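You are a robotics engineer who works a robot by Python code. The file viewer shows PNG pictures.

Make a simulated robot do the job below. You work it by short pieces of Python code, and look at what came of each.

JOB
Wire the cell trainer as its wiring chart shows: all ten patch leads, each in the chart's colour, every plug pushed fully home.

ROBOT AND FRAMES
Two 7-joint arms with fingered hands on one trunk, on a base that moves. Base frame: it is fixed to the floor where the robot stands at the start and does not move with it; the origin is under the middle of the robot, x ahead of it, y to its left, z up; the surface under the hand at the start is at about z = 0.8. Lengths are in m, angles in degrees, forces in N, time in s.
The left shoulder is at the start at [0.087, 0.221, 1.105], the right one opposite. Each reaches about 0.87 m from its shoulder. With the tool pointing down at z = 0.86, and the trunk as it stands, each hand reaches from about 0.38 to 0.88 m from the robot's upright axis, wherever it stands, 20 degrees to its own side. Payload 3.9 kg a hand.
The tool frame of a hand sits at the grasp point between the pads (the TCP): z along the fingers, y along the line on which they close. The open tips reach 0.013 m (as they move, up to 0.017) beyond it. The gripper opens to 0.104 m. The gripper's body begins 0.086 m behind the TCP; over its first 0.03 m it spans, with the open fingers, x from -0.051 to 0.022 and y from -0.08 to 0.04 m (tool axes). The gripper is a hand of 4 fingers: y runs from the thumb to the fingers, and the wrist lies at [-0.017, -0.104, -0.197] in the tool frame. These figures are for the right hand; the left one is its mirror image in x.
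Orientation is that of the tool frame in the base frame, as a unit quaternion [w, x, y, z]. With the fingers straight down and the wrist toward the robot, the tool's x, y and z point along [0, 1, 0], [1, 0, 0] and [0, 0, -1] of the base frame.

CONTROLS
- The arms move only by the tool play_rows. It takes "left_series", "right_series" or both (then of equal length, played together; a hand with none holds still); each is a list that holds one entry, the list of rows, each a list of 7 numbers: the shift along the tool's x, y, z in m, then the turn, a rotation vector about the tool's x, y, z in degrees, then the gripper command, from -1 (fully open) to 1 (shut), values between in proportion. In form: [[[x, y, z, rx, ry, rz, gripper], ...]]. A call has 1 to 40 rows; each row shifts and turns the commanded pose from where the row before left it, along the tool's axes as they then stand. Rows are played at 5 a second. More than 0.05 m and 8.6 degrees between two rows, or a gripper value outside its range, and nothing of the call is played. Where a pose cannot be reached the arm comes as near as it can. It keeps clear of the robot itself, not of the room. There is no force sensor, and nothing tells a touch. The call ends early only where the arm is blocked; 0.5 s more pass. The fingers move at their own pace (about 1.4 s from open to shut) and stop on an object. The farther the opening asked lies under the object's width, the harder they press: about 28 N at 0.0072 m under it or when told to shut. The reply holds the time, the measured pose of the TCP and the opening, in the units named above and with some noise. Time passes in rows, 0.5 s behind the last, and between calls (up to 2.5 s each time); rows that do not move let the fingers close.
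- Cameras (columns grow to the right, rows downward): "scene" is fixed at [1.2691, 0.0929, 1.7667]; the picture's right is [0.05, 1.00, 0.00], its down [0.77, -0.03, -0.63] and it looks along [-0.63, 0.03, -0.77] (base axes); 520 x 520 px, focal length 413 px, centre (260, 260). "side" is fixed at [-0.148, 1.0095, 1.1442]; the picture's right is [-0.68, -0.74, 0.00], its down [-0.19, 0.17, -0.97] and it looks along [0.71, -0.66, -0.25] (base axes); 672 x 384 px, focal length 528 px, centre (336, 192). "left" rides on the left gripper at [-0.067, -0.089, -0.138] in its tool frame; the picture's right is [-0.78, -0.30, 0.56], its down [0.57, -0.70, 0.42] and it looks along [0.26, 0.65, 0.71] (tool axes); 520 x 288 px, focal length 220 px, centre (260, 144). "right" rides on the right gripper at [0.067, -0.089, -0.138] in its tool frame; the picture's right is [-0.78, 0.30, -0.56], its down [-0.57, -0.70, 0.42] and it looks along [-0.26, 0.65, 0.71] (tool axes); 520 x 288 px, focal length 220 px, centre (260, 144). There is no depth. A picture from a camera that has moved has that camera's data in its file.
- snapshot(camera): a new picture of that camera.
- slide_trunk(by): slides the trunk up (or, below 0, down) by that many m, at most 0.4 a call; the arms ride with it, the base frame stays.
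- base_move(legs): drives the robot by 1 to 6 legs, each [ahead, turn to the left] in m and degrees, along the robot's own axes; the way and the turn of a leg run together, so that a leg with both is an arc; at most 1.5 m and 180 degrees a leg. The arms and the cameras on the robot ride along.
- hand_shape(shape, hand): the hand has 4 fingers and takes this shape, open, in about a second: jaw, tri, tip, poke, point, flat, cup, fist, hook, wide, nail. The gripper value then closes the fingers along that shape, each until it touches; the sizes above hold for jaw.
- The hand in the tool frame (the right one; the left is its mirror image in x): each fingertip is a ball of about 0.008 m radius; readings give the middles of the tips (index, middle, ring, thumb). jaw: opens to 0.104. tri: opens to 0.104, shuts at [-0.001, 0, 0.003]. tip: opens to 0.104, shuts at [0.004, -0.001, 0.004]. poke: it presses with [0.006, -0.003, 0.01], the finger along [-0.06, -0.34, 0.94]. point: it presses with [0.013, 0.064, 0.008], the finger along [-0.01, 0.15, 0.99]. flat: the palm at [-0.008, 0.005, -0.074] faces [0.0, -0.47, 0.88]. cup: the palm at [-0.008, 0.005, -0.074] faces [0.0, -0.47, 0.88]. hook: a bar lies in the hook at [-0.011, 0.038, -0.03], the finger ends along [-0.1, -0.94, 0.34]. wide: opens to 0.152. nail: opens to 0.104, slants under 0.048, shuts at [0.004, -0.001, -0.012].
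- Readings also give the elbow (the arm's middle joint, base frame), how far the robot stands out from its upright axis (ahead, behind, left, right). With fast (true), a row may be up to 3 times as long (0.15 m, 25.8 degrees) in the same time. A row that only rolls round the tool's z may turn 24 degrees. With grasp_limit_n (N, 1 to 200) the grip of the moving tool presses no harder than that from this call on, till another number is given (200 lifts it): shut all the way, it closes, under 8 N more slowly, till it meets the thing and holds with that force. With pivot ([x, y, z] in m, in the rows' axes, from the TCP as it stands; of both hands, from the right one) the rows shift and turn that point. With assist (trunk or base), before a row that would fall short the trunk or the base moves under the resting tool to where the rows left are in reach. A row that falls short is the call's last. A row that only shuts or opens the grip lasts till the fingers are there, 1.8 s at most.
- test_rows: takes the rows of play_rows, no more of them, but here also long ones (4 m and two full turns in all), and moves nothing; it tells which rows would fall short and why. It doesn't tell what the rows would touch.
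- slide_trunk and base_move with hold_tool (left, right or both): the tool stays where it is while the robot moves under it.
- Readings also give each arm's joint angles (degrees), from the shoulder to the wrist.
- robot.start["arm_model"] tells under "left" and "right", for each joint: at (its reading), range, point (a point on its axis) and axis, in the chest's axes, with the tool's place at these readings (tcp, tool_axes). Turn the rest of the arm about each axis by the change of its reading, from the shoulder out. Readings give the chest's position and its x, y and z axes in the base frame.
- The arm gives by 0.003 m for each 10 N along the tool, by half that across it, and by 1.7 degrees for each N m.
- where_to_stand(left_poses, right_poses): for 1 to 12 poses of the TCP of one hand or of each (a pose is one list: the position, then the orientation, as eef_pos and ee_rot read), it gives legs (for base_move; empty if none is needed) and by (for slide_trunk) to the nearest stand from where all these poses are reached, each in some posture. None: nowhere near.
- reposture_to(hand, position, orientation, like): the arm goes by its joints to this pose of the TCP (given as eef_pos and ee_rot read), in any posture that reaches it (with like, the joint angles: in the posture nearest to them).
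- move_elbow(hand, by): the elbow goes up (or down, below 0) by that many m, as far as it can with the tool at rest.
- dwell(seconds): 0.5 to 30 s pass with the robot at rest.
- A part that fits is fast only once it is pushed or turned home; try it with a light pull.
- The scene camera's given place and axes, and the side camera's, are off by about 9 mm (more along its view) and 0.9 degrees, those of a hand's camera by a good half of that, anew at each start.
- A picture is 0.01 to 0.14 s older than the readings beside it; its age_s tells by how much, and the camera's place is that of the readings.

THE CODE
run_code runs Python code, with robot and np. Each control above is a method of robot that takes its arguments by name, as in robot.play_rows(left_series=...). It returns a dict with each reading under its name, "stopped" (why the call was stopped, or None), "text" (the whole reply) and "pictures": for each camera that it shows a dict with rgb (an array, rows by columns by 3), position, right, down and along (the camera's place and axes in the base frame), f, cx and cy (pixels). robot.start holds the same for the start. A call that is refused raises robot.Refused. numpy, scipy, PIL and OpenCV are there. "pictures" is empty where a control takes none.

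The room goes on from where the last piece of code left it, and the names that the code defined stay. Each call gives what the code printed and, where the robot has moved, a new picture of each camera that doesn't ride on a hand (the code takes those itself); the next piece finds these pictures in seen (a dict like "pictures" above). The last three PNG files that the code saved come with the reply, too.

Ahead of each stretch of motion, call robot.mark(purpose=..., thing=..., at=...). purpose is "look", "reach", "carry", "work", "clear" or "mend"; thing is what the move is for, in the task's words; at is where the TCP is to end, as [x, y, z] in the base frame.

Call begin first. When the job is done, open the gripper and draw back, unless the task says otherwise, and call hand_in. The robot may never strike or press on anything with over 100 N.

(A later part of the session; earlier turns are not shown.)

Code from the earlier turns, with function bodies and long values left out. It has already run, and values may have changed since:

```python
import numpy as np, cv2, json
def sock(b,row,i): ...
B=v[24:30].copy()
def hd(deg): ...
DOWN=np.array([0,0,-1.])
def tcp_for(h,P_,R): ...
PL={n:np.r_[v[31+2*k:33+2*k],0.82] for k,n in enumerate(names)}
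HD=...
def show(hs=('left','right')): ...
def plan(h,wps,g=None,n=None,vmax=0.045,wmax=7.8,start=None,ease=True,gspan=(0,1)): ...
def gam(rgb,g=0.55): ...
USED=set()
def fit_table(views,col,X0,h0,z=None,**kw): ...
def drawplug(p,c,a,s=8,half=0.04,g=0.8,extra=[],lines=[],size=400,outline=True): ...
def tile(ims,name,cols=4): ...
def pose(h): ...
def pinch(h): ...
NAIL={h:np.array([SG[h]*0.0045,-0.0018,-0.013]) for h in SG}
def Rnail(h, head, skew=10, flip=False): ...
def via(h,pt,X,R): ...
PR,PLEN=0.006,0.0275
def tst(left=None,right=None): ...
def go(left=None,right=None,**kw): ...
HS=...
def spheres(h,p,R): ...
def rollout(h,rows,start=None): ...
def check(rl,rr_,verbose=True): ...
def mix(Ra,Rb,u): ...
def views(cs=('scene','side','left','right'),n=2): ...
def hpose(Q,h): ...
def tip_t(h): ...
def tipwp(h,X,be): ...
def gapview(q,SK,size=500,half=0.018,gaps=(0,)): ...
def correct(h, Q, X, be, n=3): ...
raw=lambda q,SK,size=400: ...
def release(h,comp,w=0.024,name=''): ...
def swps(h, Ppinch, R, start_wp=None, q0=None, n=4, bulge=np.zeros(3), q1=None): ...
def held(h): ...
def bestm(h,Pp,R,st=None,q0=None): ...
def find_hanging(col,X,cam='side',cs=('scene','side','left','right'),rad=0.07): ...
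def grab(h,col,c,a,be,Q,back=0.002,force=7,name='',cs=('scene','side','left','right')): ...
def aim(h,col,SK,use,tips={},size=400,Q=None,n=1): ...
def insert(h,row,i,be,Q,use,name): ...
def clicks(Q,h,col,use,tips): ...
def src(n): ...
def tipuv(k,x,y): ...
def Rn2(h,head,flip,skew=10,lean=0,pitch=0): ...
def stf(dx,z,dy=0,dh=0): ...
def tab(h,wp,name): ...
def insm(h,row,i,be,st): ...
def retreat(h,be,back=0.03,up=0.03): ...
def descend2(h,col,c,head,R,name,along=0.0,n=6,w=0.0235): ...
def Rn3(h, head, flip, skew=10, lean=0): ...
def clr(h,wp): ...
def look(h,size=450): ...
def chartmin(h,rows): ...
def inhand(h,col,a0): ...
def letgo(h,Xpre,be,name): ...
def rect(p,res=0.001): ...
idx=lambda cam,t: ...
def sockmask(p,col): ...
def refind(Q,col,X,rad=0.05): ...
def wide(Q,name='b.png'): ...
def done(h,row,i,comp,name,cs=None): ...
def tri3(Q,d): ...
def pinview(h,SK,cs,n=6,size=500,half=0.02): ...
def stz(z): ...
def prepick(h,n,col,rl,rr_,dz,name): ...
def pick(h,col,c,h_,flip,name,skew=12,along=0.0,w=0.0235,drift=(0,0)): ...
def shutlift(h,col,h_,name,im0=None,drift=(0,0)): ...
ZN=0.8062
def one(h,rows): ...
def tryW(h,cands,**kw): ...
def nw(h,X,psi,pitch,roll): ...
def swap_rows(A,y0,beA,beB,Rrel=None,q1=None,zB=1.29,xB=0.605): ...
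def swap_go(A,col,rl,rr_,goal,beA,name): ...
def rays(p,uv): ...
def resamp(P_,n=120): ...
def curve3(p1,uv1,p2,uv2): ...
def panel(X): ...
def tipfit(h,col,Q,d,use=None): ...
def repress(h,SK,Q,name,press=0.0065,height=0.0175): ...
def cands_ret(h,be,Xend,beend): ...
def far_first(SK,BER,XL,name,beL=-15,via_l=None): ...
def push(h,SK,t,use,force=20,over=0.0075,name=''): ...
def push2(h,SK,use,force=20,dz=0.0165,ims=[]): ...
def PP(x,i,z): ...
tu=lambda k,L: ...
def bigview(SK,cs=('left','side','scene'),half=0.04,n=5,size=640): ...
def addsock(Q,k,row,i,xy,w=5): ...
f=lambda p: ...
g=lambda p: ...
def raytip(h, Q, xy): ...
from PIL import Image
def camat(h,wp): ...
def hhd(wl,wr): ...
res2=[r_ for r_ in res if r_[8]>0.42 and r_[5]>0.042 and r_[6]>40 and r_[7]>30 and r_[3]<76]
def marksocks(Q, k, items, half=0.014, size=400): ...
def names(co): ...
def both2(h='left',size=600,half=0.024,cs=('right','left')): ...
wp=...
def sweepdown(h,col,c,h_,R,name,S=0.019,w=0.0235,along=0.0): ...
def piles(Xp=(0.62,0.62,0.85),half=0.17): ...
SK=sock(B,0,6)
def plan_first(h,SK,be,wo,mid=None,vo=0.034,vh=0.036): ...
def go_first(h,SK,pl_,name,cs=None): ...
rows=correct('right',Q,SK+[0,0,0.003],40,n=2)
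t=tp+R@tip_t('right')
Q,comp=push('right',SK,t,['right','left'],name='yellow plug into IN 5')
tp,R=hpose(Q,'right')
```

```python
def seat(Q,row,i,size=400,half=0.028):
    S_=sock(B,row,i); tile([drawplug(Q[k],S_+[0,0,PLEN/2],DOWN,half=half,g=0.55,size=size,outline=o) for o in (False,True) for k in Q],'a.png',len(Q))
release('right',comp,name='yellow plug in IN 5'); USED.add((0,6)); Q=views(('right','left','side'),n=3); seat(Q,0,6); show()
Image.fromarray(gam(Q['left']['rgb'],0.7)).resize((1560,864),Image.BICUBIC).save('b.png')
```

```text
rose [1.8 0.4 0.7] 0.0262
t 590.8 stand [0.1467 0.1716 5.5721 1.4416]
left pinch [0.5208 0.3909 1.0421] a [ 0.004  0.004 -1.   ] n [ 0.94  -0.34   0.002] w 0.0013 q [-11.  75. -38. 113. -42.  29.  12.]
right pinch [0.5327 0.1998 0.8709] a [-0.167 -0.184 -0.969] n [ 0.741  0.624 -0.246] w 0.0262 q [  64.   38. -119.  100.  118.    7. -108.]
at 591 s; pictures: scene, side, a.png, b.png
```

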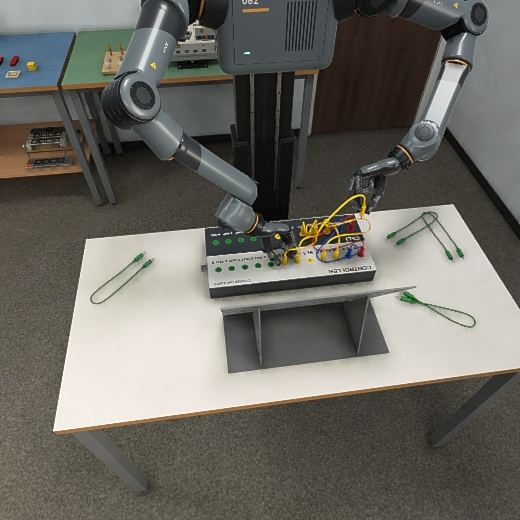

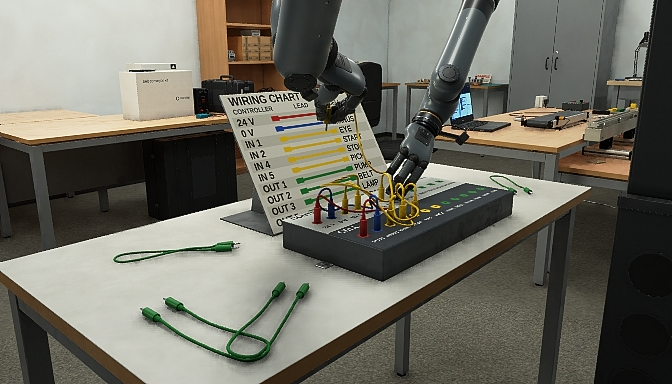

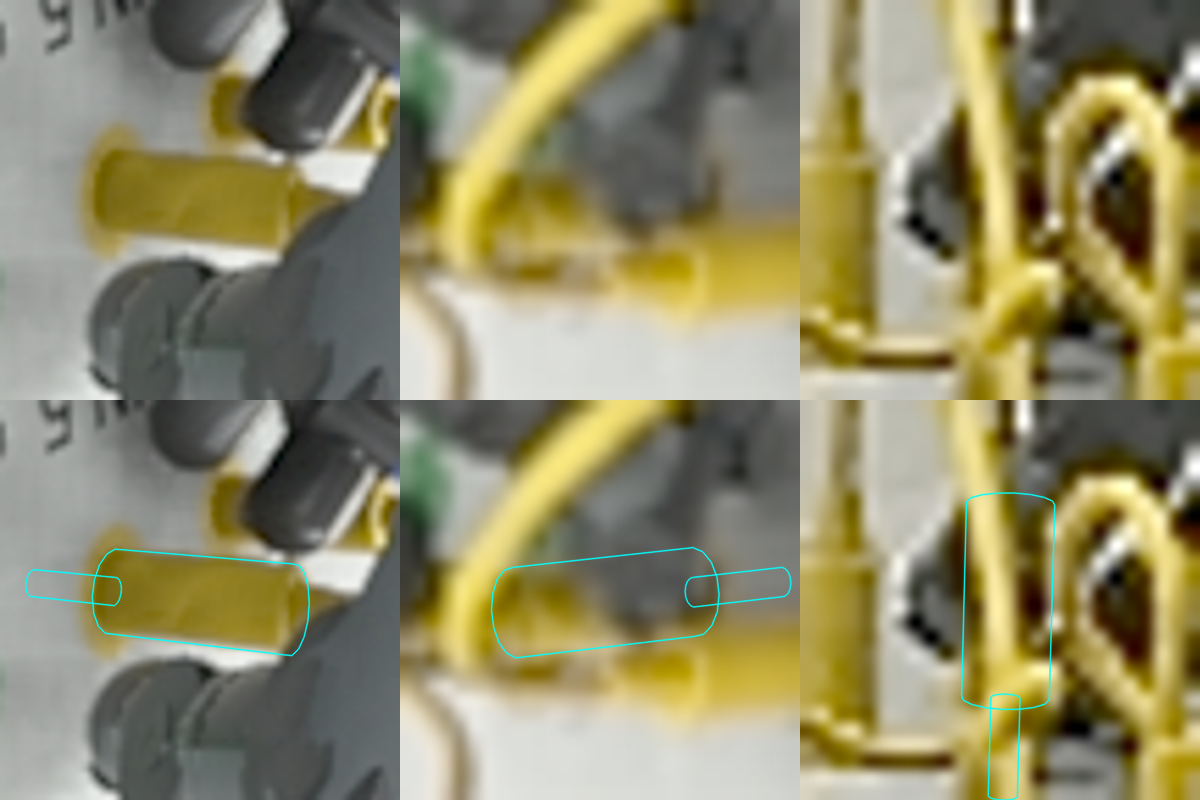

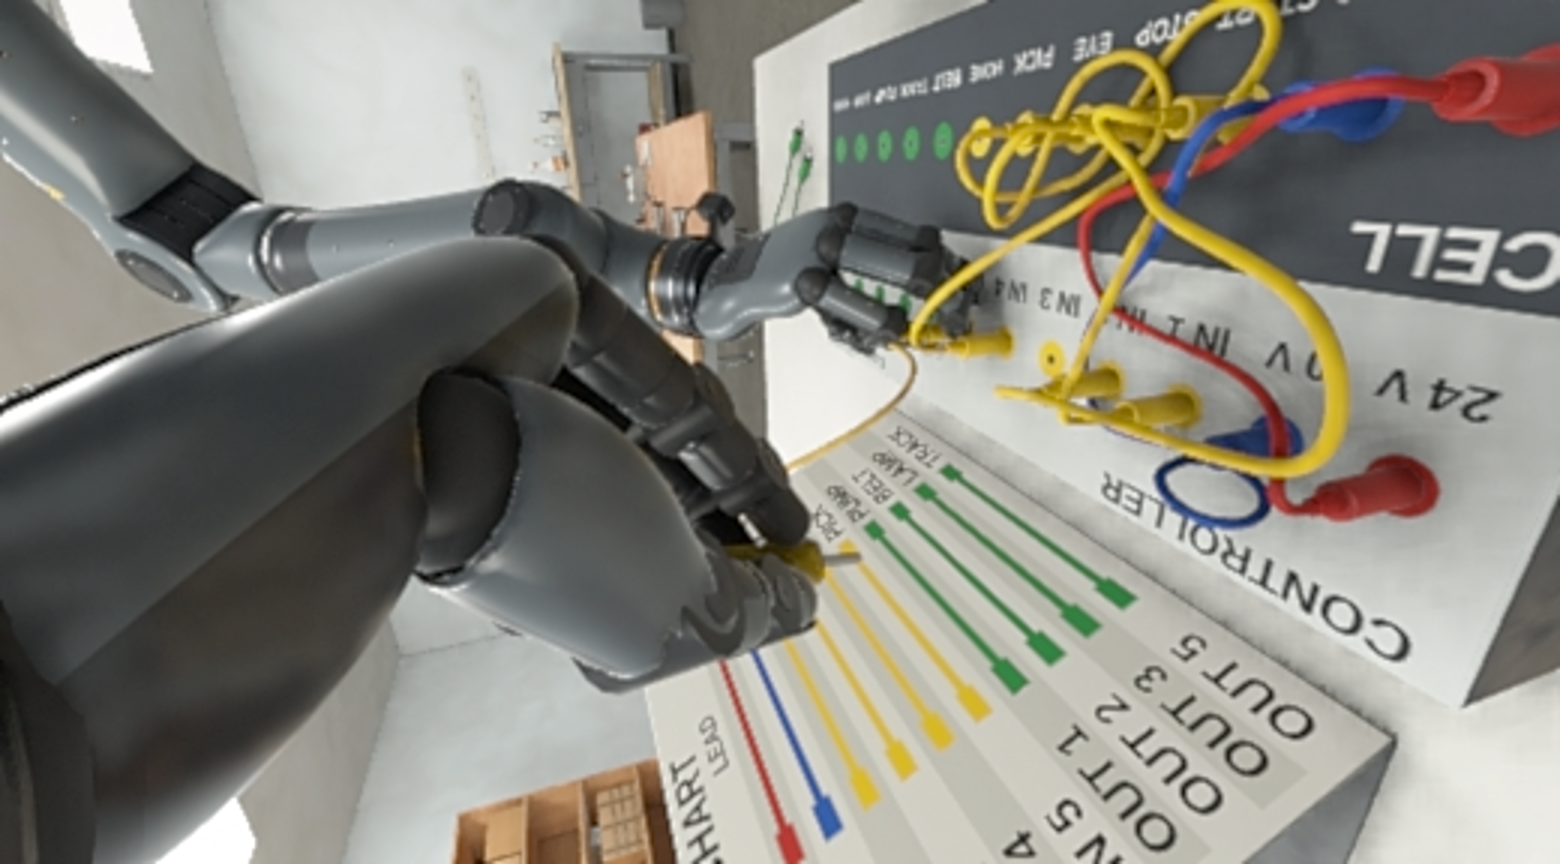

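```python
RV=wp[1].copy(); PV=np.array([0.5109,0.2001,0.9722])-sock(B,1,3)     # viewing pose of the right hand, relative to the socket
SK=sock(B,1,5); BEL=12
P_=pinch('right'); R=pose('right')[1]; n_=hd(40)
Wr=[(P_-n_*0.012+[0,0,0.015],R),(P_-n_*0.035+[0.005,-0.01,0.05],mix(R,RV,0.1)),(SK+PV+[0,-0.005,-0.01]+[0,0.02,0],mix(R,RV,0.7)),(SK+PV+[0,-0.005,0],RV)]
Wl=[tipwp('left',[0.49,0.35,0.995],-8),tipwp('left',[0.45,0.28,0.965],BEL)]
rr_=plan('right',Wr,vmax=0.025,wmax=7); rl=plan('left',Wl,n=len(rr_)-3); rl=[[0,0,0,0,0,0,1.0]]*3+rl
print(check(rl,rr_)[:2],tst(rl,rr_)); print(hhd(tipwp('left',SK+[0,0,0.0],BEL),Wr[-1]),bestm('left',*tipwp('left',SK+[0,0,-0.014],BEL)))
```

```text
rows 21 hand-hand min 0.051 env min 0.009 tcp dist 0.174..0.259 end 0.174
(np.float64(0.05083360476149436), np.float64(0.009376850294139611)) ok
0.08306233802831663 ([-17, 36, -60, 94, -82, -12, 43], 49)
at 591 s; pictures: scene, side
```

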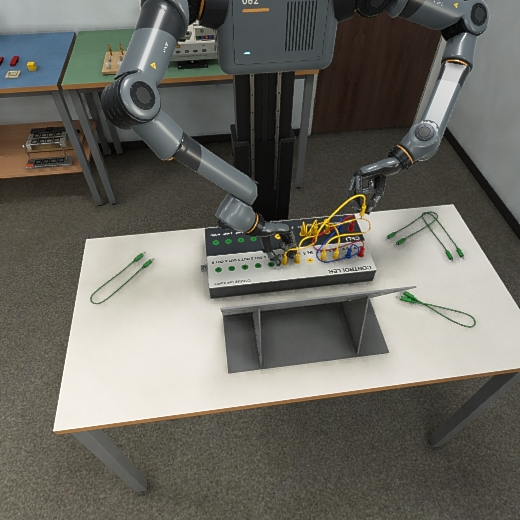

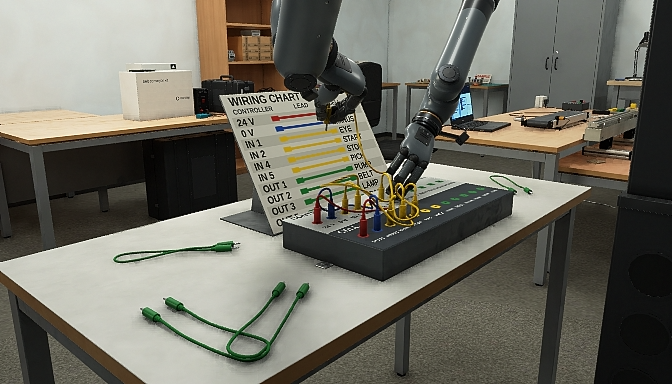

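```python
robot.mark(purpose='carry',thing='yellow plug to PICK',at=tcp_for('left',*Wl[-1]).tolist())
r=go(rl,rr_); show()
def cordview(Xc,half=0.13):
    Q=views(n=2); ims=[drawplug(Q[k],np.array(Xc),DOWN,half=half,g=0.7,size=560,outline=False,extra=[SK]) for k in ('scene','side')]
    tile(ims,'a.png'); tile([np.array(Image.fromarray(gam(Q[k]['rgb'],0.7)).resize((1040,576),Image.BICUBIC)) for k in ('left','right')],'b.png',1); return Q
Q=cordview([0.48,0.26,0.92])
```

```text
t 595.5 stand [0.1475 0.1711 5.5778 1.4418]
left pinch [0.4501 0.2751 0.9916] a [-0.125 -0.073 -0.99 ] n [ 0.97   0.203 -0.137] w 0.0013 q [ -2.  63. -74. 124. -51. -28.  30.]
right pinch [0.5163 0.1181 0.9717] a [ 0.717 -0.191 -0.671] n [-0.651  0.16  -0.742] w 0.0246 q [  92.   18. -124.  106.  100.  -72. -153.]
at 595 s; pictures: scene, side, a.png, b.png
```

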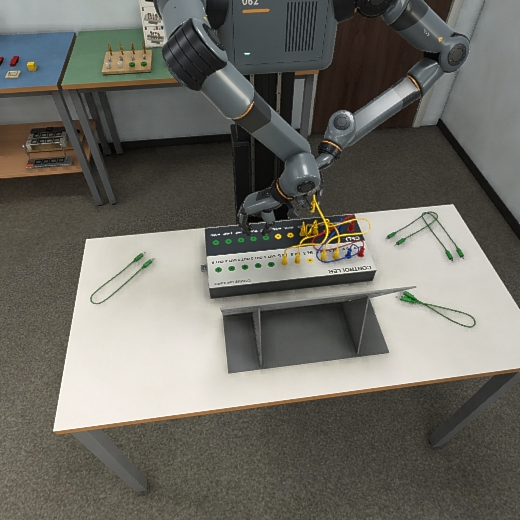

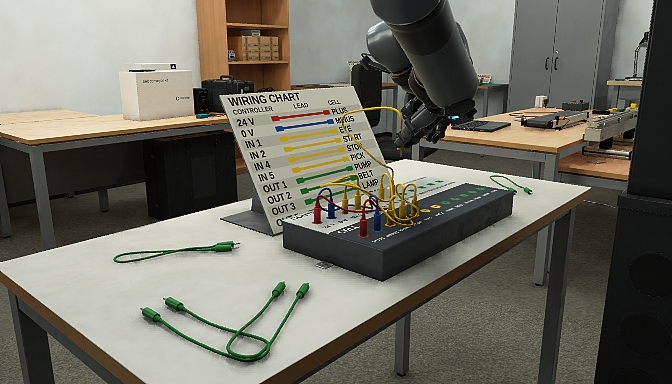

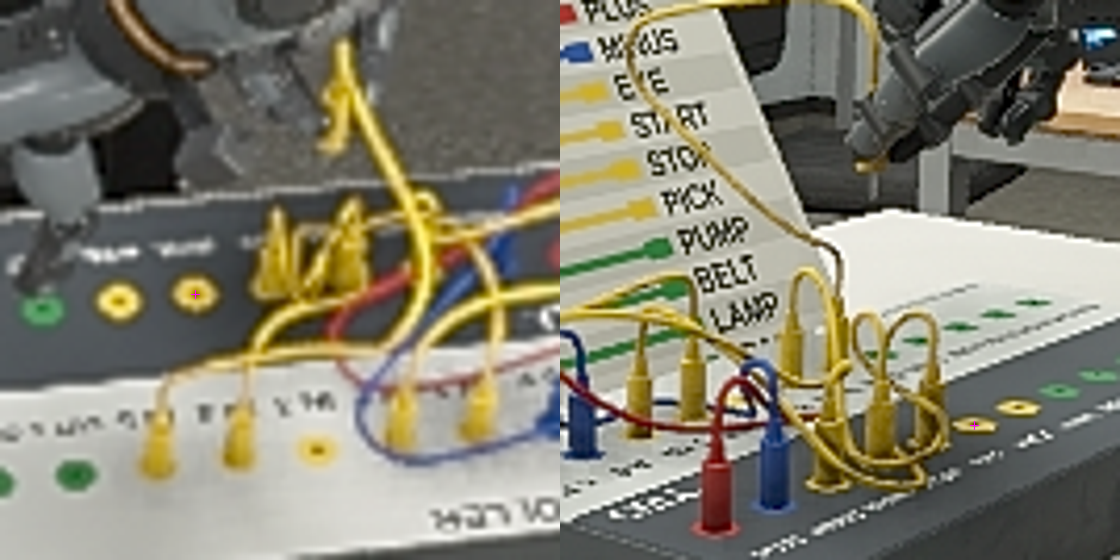

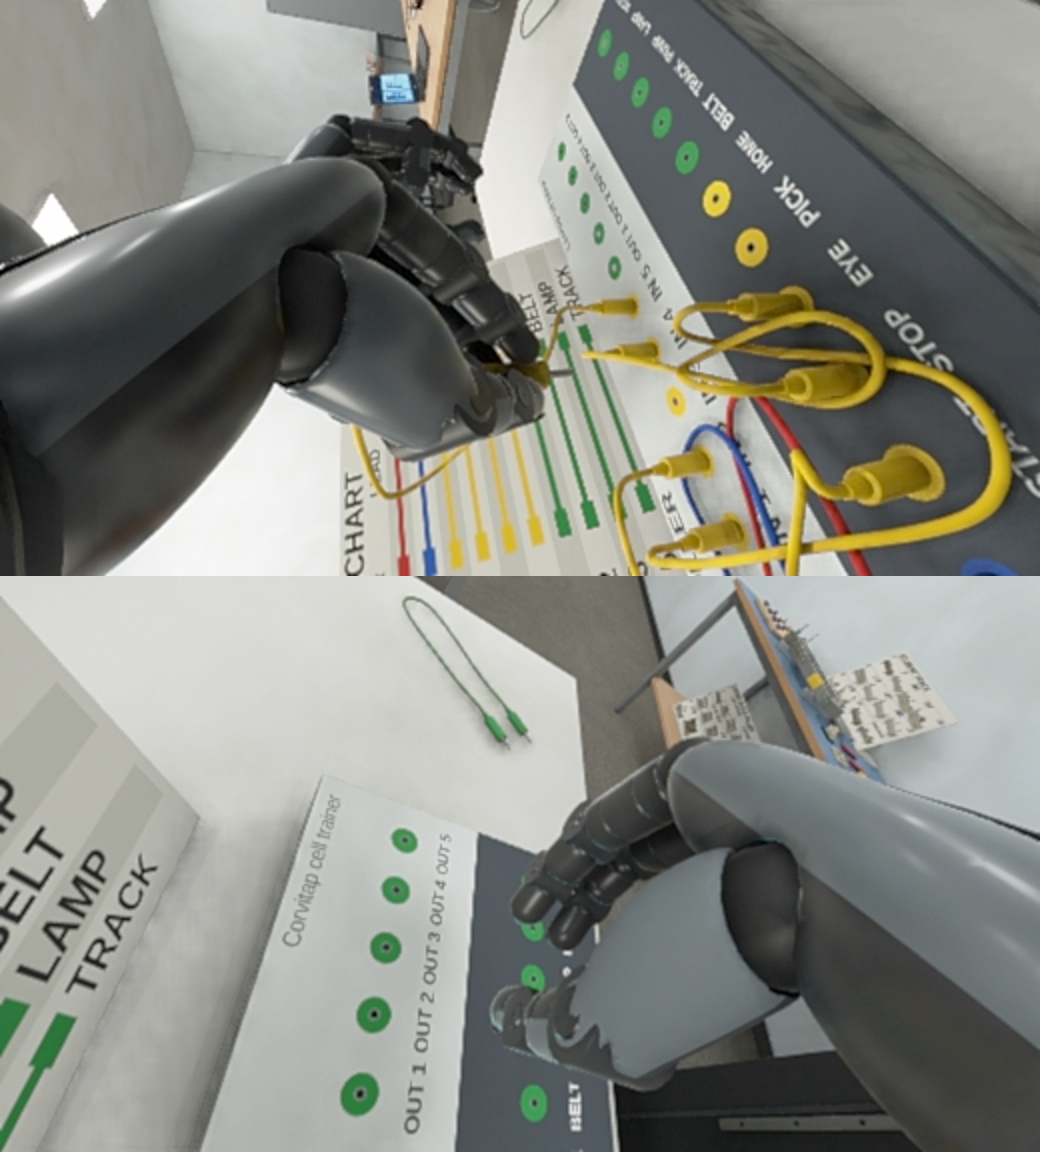

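```python
RV=res2[8][-1][1].copy(); print(RV.round(2))
Wr=swps('right',SK+PV+[0,-0.005,0],RV,n=4,bulge=np.array([0,-0.02,0.0]))
rr_=plan('right',Wr,vmax=0.03,wmax=8); print(check([],rr_)[:2],tst(None,rr_),chartmin('right',rr_))
print([round(float((spheres('right',p_,R_)[:,2]-HS[:,3]).min()),3) for p_,R_ in rollout('right',rr_)])
```

```text
[[-0.77  0.11  0.63]
 [ 0.46  0.79  0.41]
 [-0.45  0.61 -0.66]]
right goal q [  46.   60. -120.  119.   93.   58.  -73.]
rows 25 hand-hand min 0.052 env min 0.098 tcp dist 0.173..0.195 end 0.173
(np.float64(0.052492757551265486), np.float64(0.09804163262109569)) ok 0.162
[0.956, 0.956, 0.956, 0.956, 0.955, 0.955, 0.955, 0.955, 0.955, 0.955, 0.954, 0.954, 0.954, 0.954, 0.954, 0.954, 0.954, 0.953, 0.953, 0.953, 0.953, 0.953, 0.953, 0.953, 0.953]
at 595 s; pictures: scene, side
```

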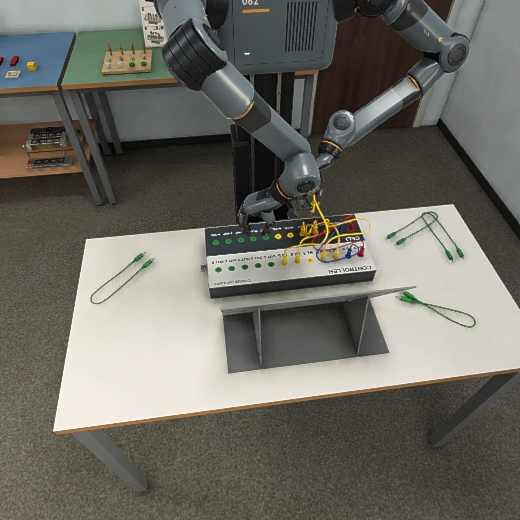

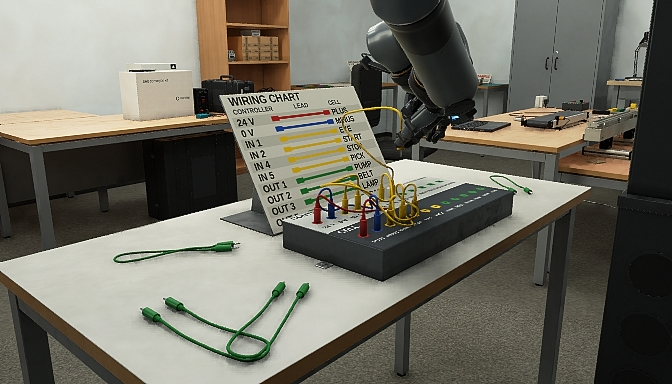

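```python
Wl=[tipwp('left',SK+[0.004,0.008,0.085],BEL),tipwp('left',SK+[0,0,0.05],BEL),tipwp('left',SK+[0,0,0.025],BEL),tipwp('left',SK+[0,0,0.005],BEL)]
rl=plan('left',Wl,vmax=0.018); rl=[[0,0,0,0,0,0,1.0]]*(len(rr_)-len(rl))+rl; print(check(rl,rr_)[:2])
robot.mark(purpose='carry',thing='yellow plug to PICK',at=tcp_for('left',*Wl[-1]).tolist())
r=go(rl,rr_); show(); Q=pinview('left',SK,('left','right','side'),n=3,size=560,half=0.022)
Image.fromarray(gam(Q['right']['rgb'],0.7)).resize((1560,864),Image.BICUBIC).save('b.png')
```

```text
rows 25 hand-hand min 0.032 env min 0.014 tcp dist 0.153..0.195 end 0.163
(np.float64(0.0324014227249225), np.float64(0.013941962504375089))
t 600.8 stand [0.1458 0.1707 5.5721 1.4424]
left pinch [0.4265 0.224  0.8888] a [-0.12  -0.064 -0.991] n [ 0.968  0.215 -0.131] w 0.0013 q [ -5.  44. -75.  99. -70. -25.  42.]
right pinch [0.5195 0.1195 0.9716] a [-0.144  0.62  -0.772] n [ 0.983  0.002 -0.182] w 0.0245 q [ -24.   44.  -28.  113.  145.  -21. -151.]
at 601 s; pictures: scene, side, a.png, b.png
```

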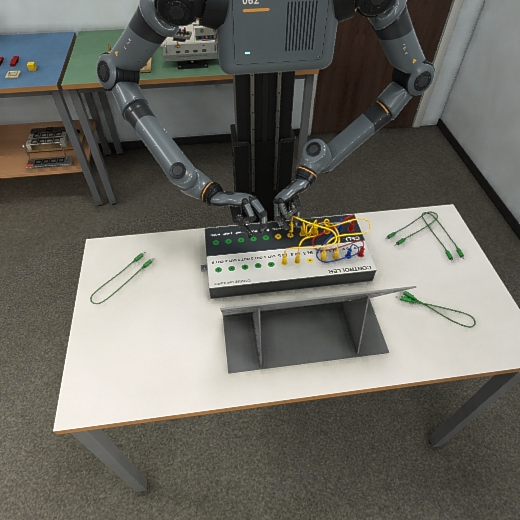

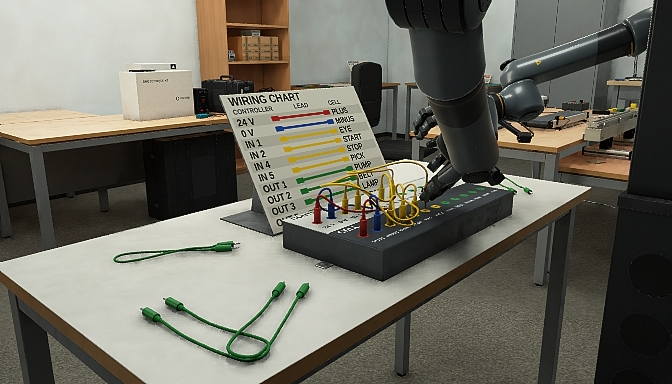

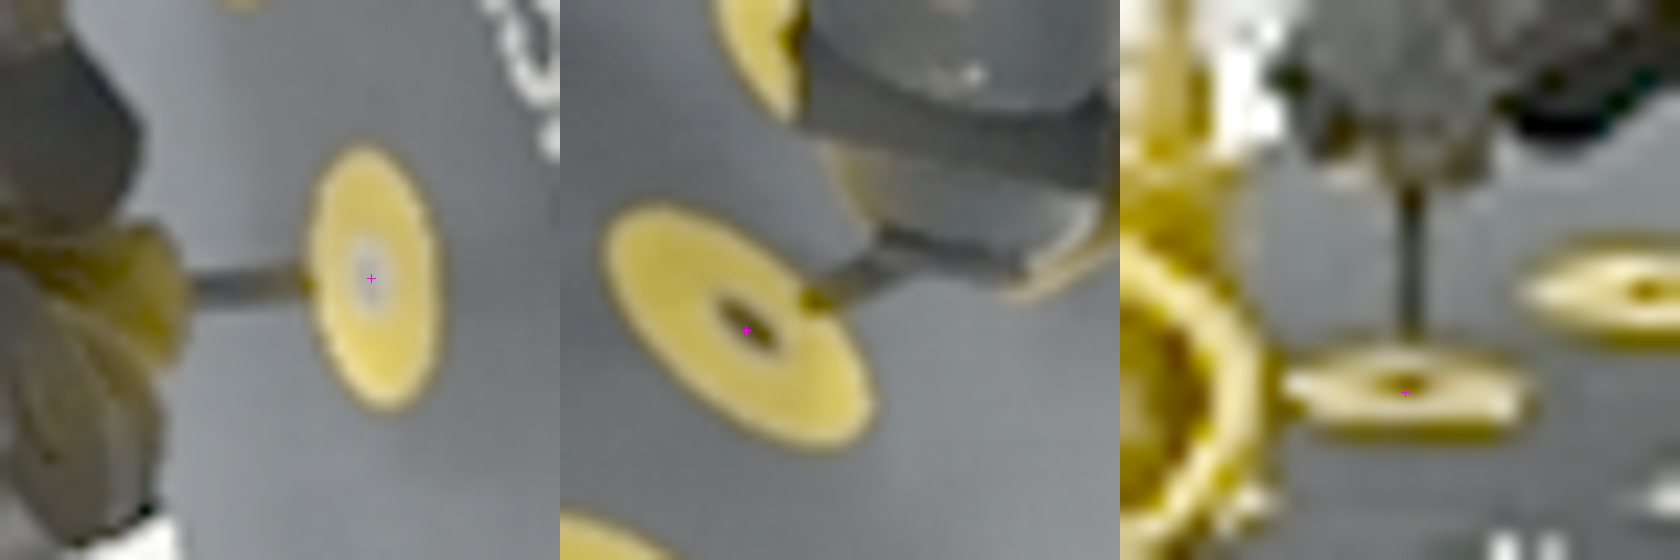

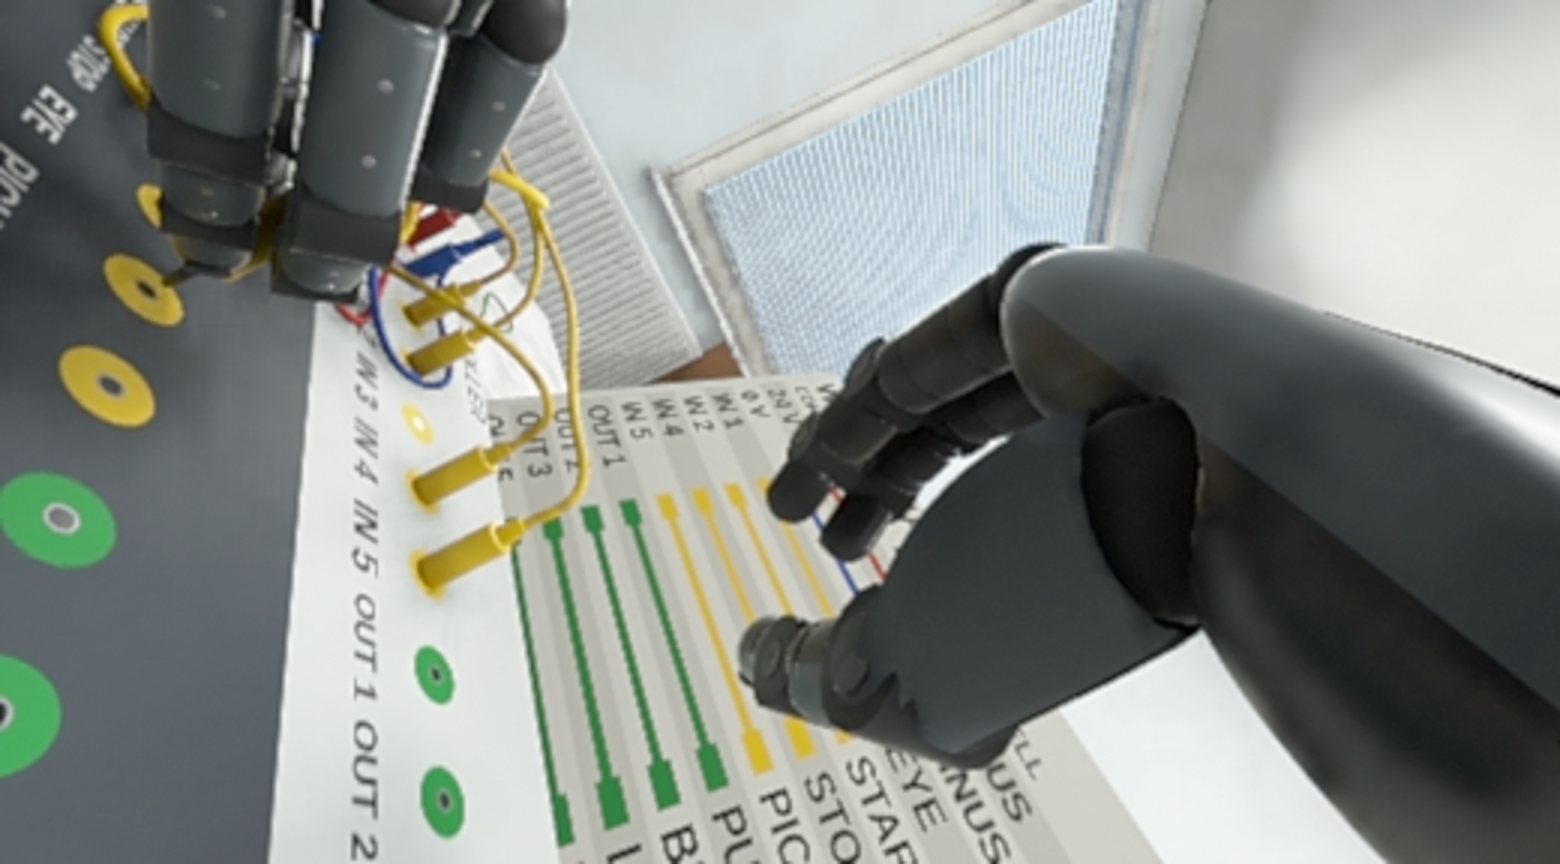

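```python
addsock(Q,'left',1,5,(372,276)); addsock(Q,'right',1,5,(746,326))
c,a,t=tipfit('left','y',Q,{'left':(311,284),'right':(808,301)},['left','right'])
if np.linalg.norm((t-SK)[:2])<0.0025 and -a[2]>0.997:
    Q,comp=push('left',SK,t,['left','right'],name='yellow plug into PICK'); print(comp)
    tp,R=hpose(Q,'left'); print((tp+R@tip_t('left')-SK)*1000)
```

```text
reg left 12 [-0.6  0.2 -1.5] [ 0.07  0.06 -0.07] rms 0.05
reg right 9 [-1.2  0.4 -0. ] [ 0.05 -0.06  0.  ] rms 0.1
left c [ 3.6 -2.1  4.5] alpha 49.6 ay -2.6 grip above base 12.7 tip [-14.3  -3.3  25.6] a_w [-0.002  0.01  -1.   ]
tip - socket [0.4 0.  4.9] by tips alone [ 0.2 -0.1  5. ] [ 0.22 -0.15  0.18 -0.06]
finger shift 0.0007
tip by hand pose [ 0.6 -0.6 -4.8]
[[-0.0079, 0.0011, 0.0022], [0.0113, 0.008, 0.0035], [0.0008, -0.0139, 0.0027]]
moved [-1.3 -1.1 -9.4] of 0.0165
0.007079411637359076
[  0.1281  -1.6688 -14.1706]
at 604 s; pictures: scene, side, b.png, a.png
```

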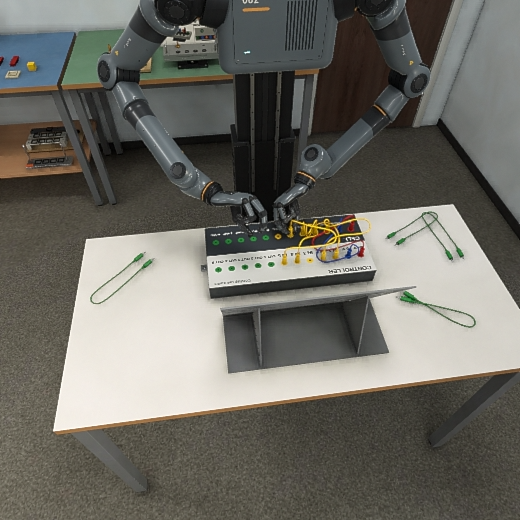

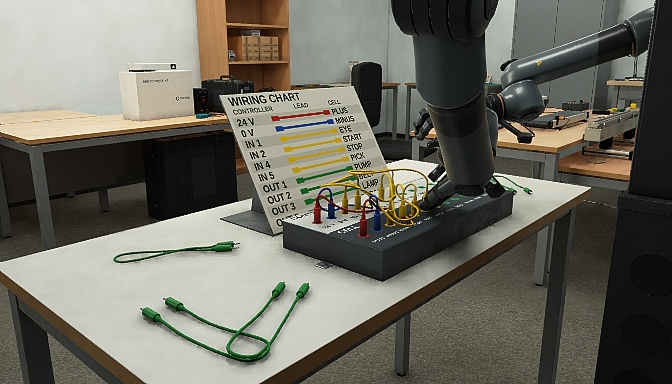

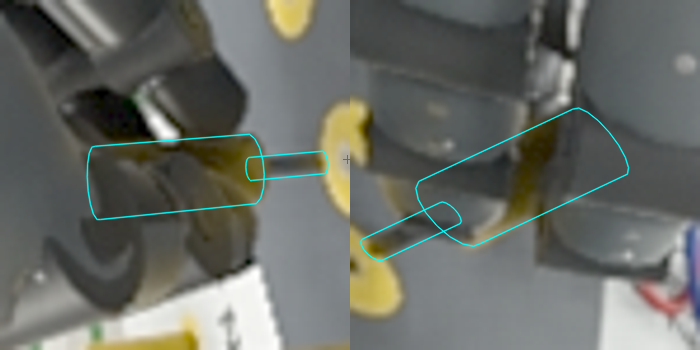

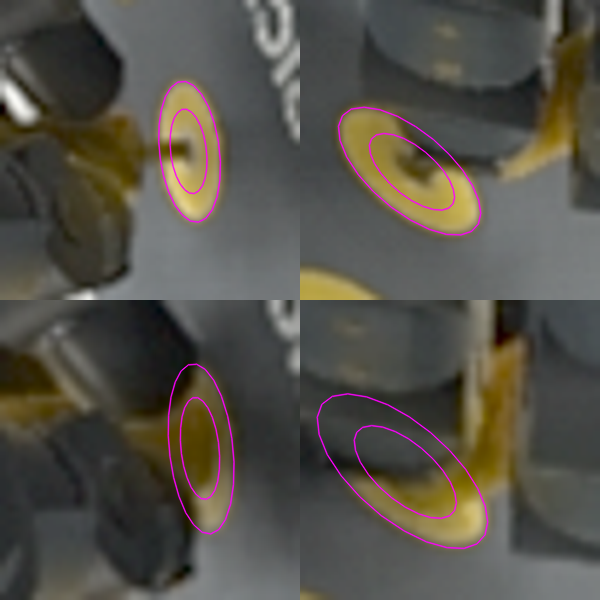

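```python
release('left',comp,name='yellow plug in PICK'); USED.add((1,5)); Q=views(('left','right'),n=4); seat(Q,1,5,size=600,half=0.024); show()
tile([gapview(Q[k],SK,600,gaps=(0,)) for k in Q],'b.png')
```

```text
rose [2.1 0.2 2.2] 0.027
t 606.0 stand [0.1467 0.1718 5.5835 1.4438]
left pinch [0.4281 0.2231 0.8708] a [-0.122 -0.066 -0.99 ] n [ 0.968  0.213 -0.134] w 0.027 q [ -5.  42. -74.  95. -76. -23.  48.]
right pinch [0.5188 0.1196 0.9705] a [-0.145  0.618 -0.772] n [ 0.983  0.004 -0.181] w 0.0245 q [ -24.   44.  -28.  113.  145.  -21. -152.]
at 606 s; pictures: scene, side, a.png, b.png
```

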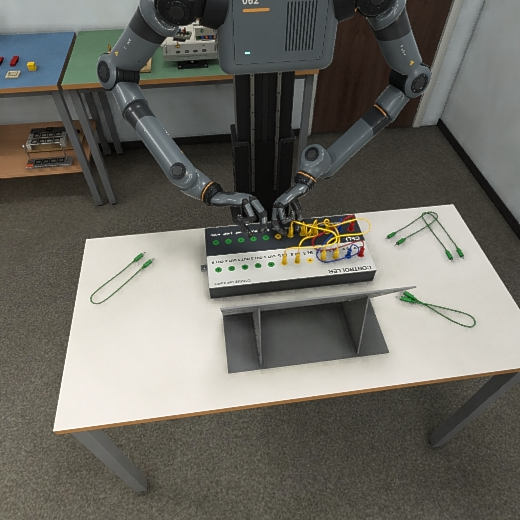

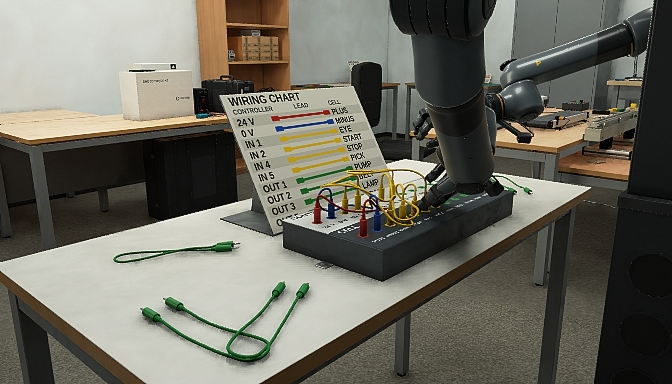

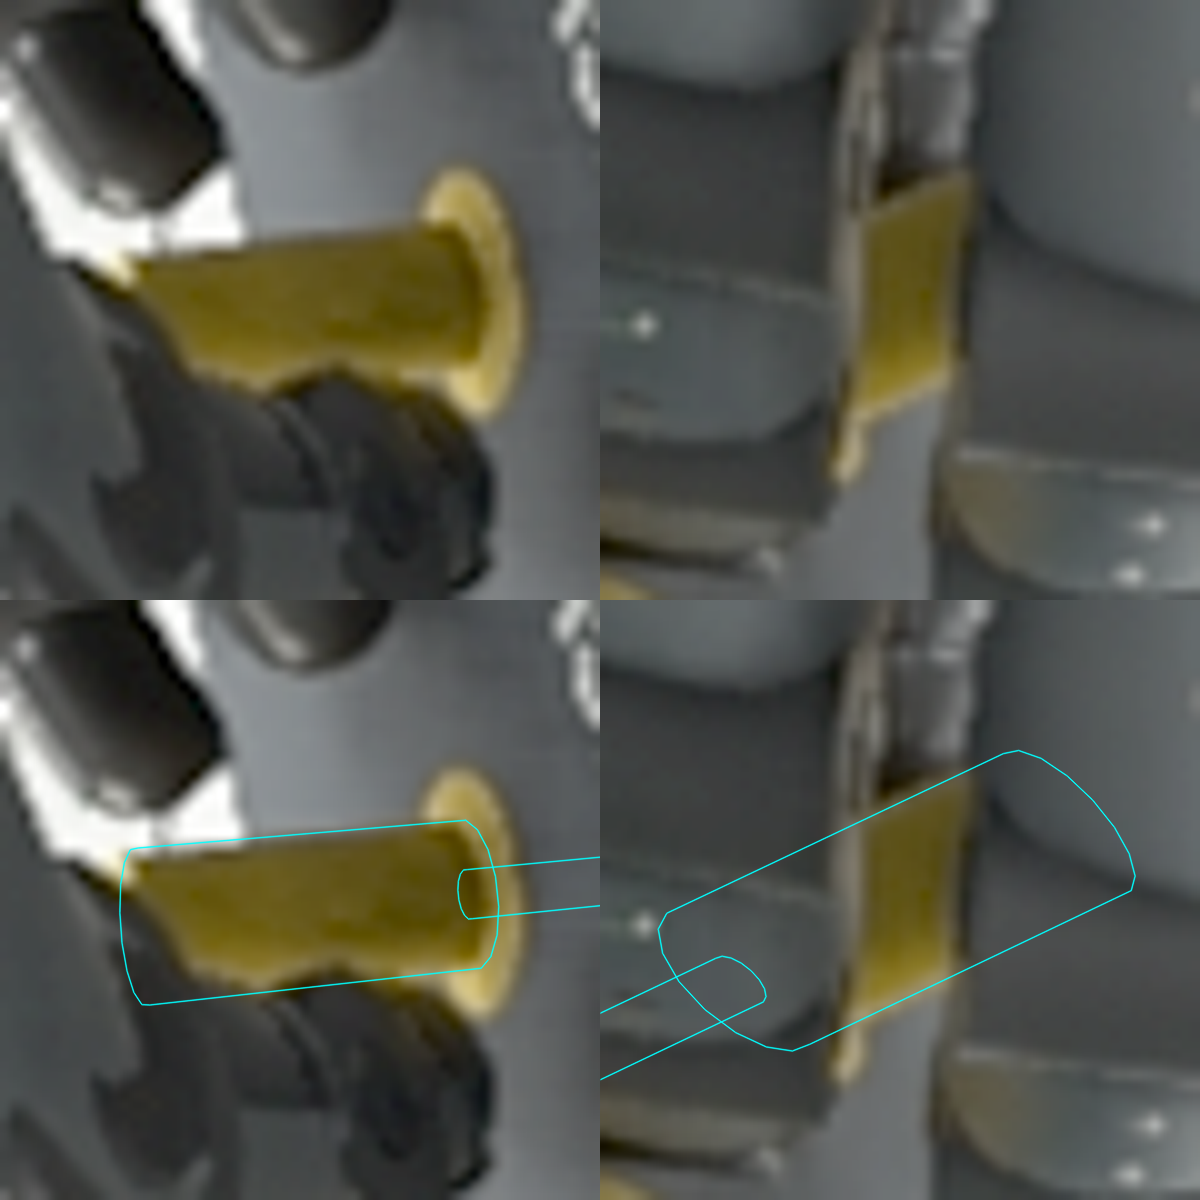

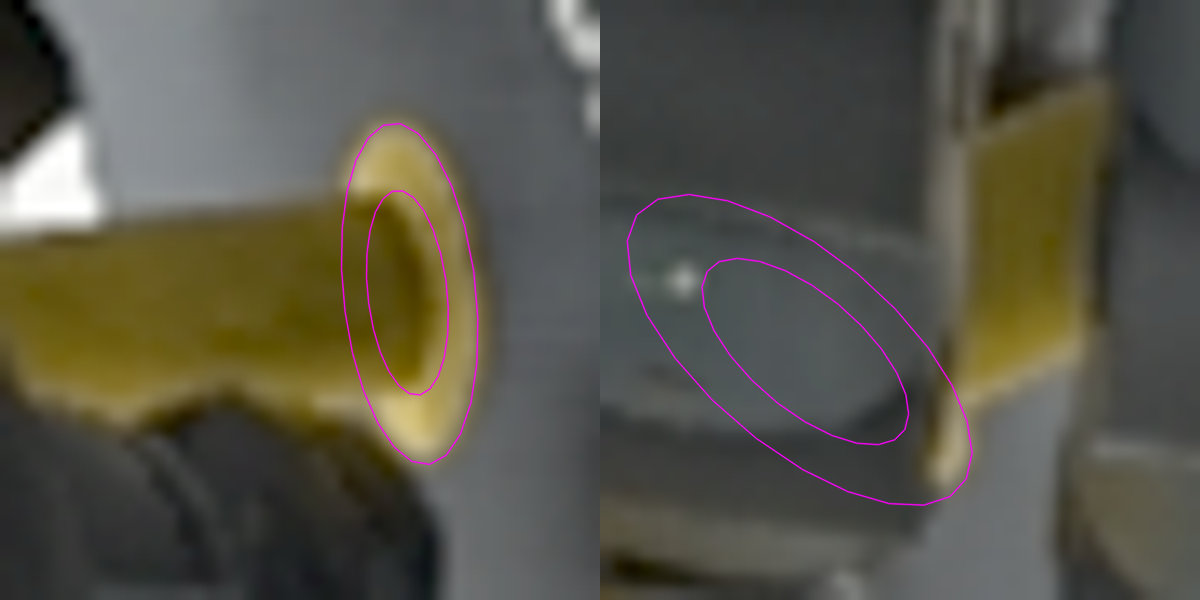

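```python
Q0=Q
comp=repress('left',SK,Q,'press the yellow plug in PICK home',press=0.007,height=0.0195); print(comp)
release('left',comp,name='yellow plug in PICK'); Q=views(('left','right'),n=4)
tile([f(q_['left'],SK,500) for q_ in (Q0,Q) for f in (gapview,raw)],'b.png',2); show()
```

```text
shift [0.2 3.  5.8]
[[-0.0063, 0.0059, 0.0027], [0.0105, 0.0107, 0.004], [-0.0004, -0.0109, 0.0026]]
moved [-0.5 -0.7 -2.5] [[-0.008, 0.0049, 0.0031], [0.011, 0.011, 0.0027], [0.0002, -0.0109, 0.0022]]
0.004509666318667554
rose [2.8 0.7 0.7] 0.0263
t 610.8 stand [0.146  0.1721 5.5778 1.4423]
left pinch [0.4285 0.2268 0.8736] a [-0.124 -0.063 -0.99 ] n [ 0.968  0.213 -0.135] w 0.0263 q [ -5.  43. -74.  96. -75. -23.  47.]
right pinch [0.5189 0.1194 0.9704] a [-0.145  0.618 -0.772] n [ 0.983  0.004 -0.181] w 0.0245 q [ -24.   44.  -28.  113.  145.  -21. -152.]
at 611 s; pictures: scene, side, b.png
```

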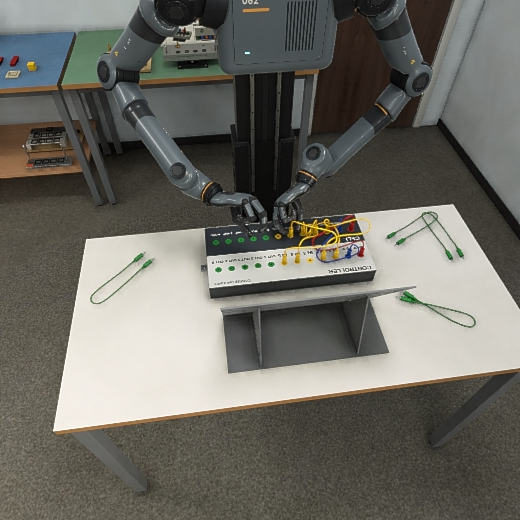

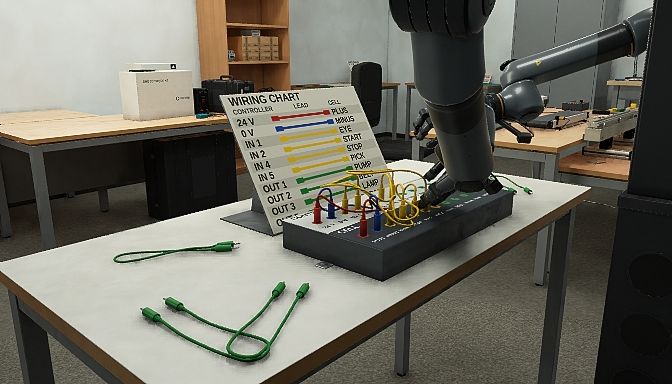

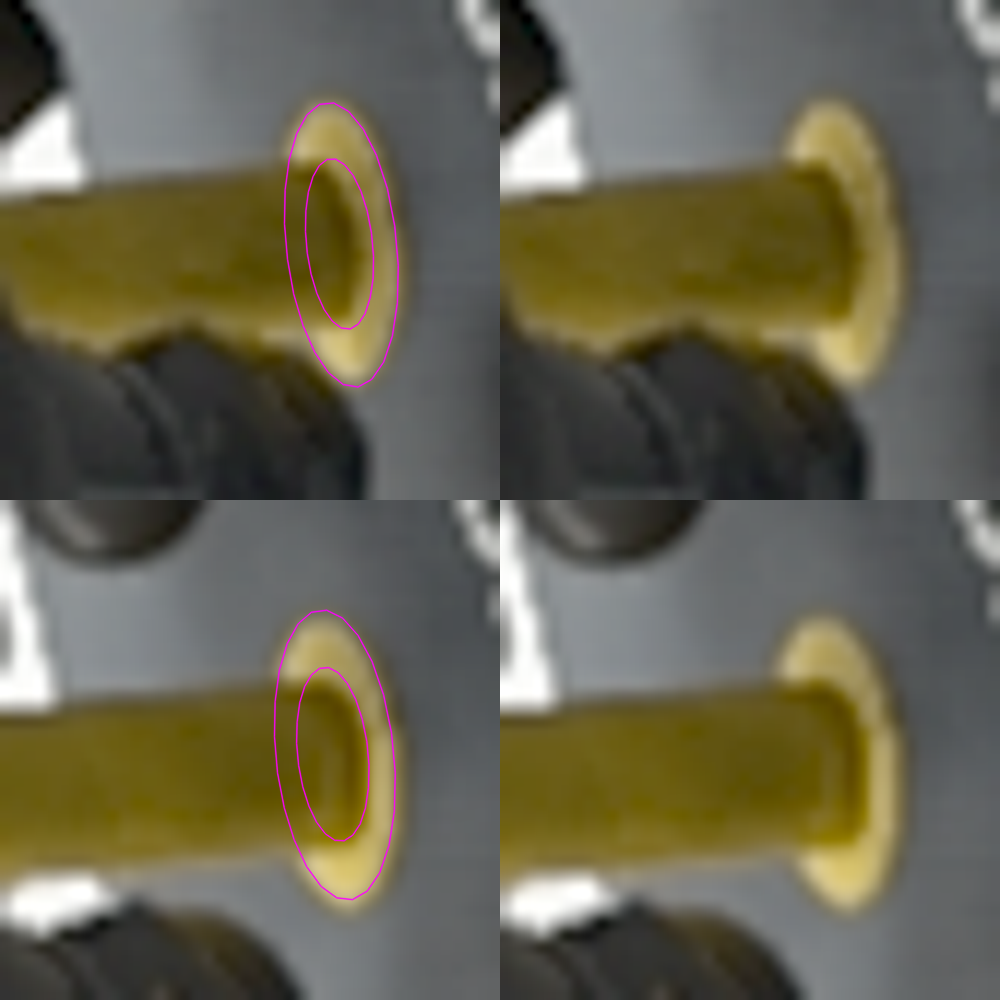

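```python
Qs=views(('scene','side'),n=5); V2=[Qs['scene'],Qs['side']]; ims=[]
for n_ in ('gA1','gA2','gB1','gB2','gD1','gD2'):
    c,h_=fit_table(V2 if n_[1]!='D' else V2[:1],'g',PL[n_],HD[n_]); print(n_,c,round(h_,1),(c-PL[n_]).round(4))
for n_ in ('gA1','gB1'):
    for sk in (0,12):
        w_=via('left',NAIL['left'],np.r_[PL[n_][:2],ZN],Rnail('left',HD[n_],sk)); print(n_,sk,[bestm('left',*w_,st=stz(z_)) for z_ in (1.3,1.37,1.44)])
tile([drawplug(Qs['scene'],np.array([0.64,0.58,0.807]),DOWN,half=0.12,g=0.9,size=800,outline=False),drawplug(Qs['side'],np.array([0.64,0.56,0.807]),DOWN,half=0.06,g=0.8,size=800,outline=False)],'a.png')
tile([drawplug(Qs['scene'],np.array([0.40,0.66,0.807]),DOWN,half=0.14,g=0.9,size=800,outline=False),drawplug(Qs['side'],np.array([0.38,0.67,0.807]),DOWN,half=0.11,g=0.8,size=800,outline=False)],'b.png')
```

```text
gA1 [0.3936 0.5612 0.807 ] -55.9 [ 0.0001 -0.0003  0.    ]
gA2 [0.4215 0.5849 0.807 ] -55.6 [0. 0. 0.]
gB1 [0.4844 0.7216 0.807 ] 5.7 [-0.0016  0.0001  0.    ]
gB2 [0.4762 0.759  0.807 ] 4.5 [-0.  0.  0.]
gD1 [ 0.481  -0.2097  0.807 ] 139.9 [0.0001 0.     0.    ]
gD2 [ 0.4553 -0.2402  0.807 ] 139.7 [-0.0001  0.      0.    ]
gA1 0 [([-33, 74, -40, 119, -26, -48, 116], 25), ([-19, 69, -56, 104, -32, -46, 125], 40), ([-17, 56, -56, 86, -39, -40, 128], 44)]
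gA1 12 [([-40, 55, -28, 120, -23, -56, 102], 24), ([-21, 64, -52, 106, -26, -55, 125], 38), ([-16, 54, -56, 88, -31, -49, 129], 43)]
gB1 0 [([-8, 61, -32, 99, 16, -80, 126], 35), ([-2, 54, -40, 84, 12, -72, 128], 43), ([4, 45, -48, 65, 10, -62, 132], 40)]
gB1 12 [([-6, 54, -28, 95, 17, -88, 130], 27), ([1, 52, -40, 81, 17, -79, 135], 36), ([8, 43, -48, 62, 16, -68, 137], 35)]
at 611 s; pictures: a.png, b.png
```

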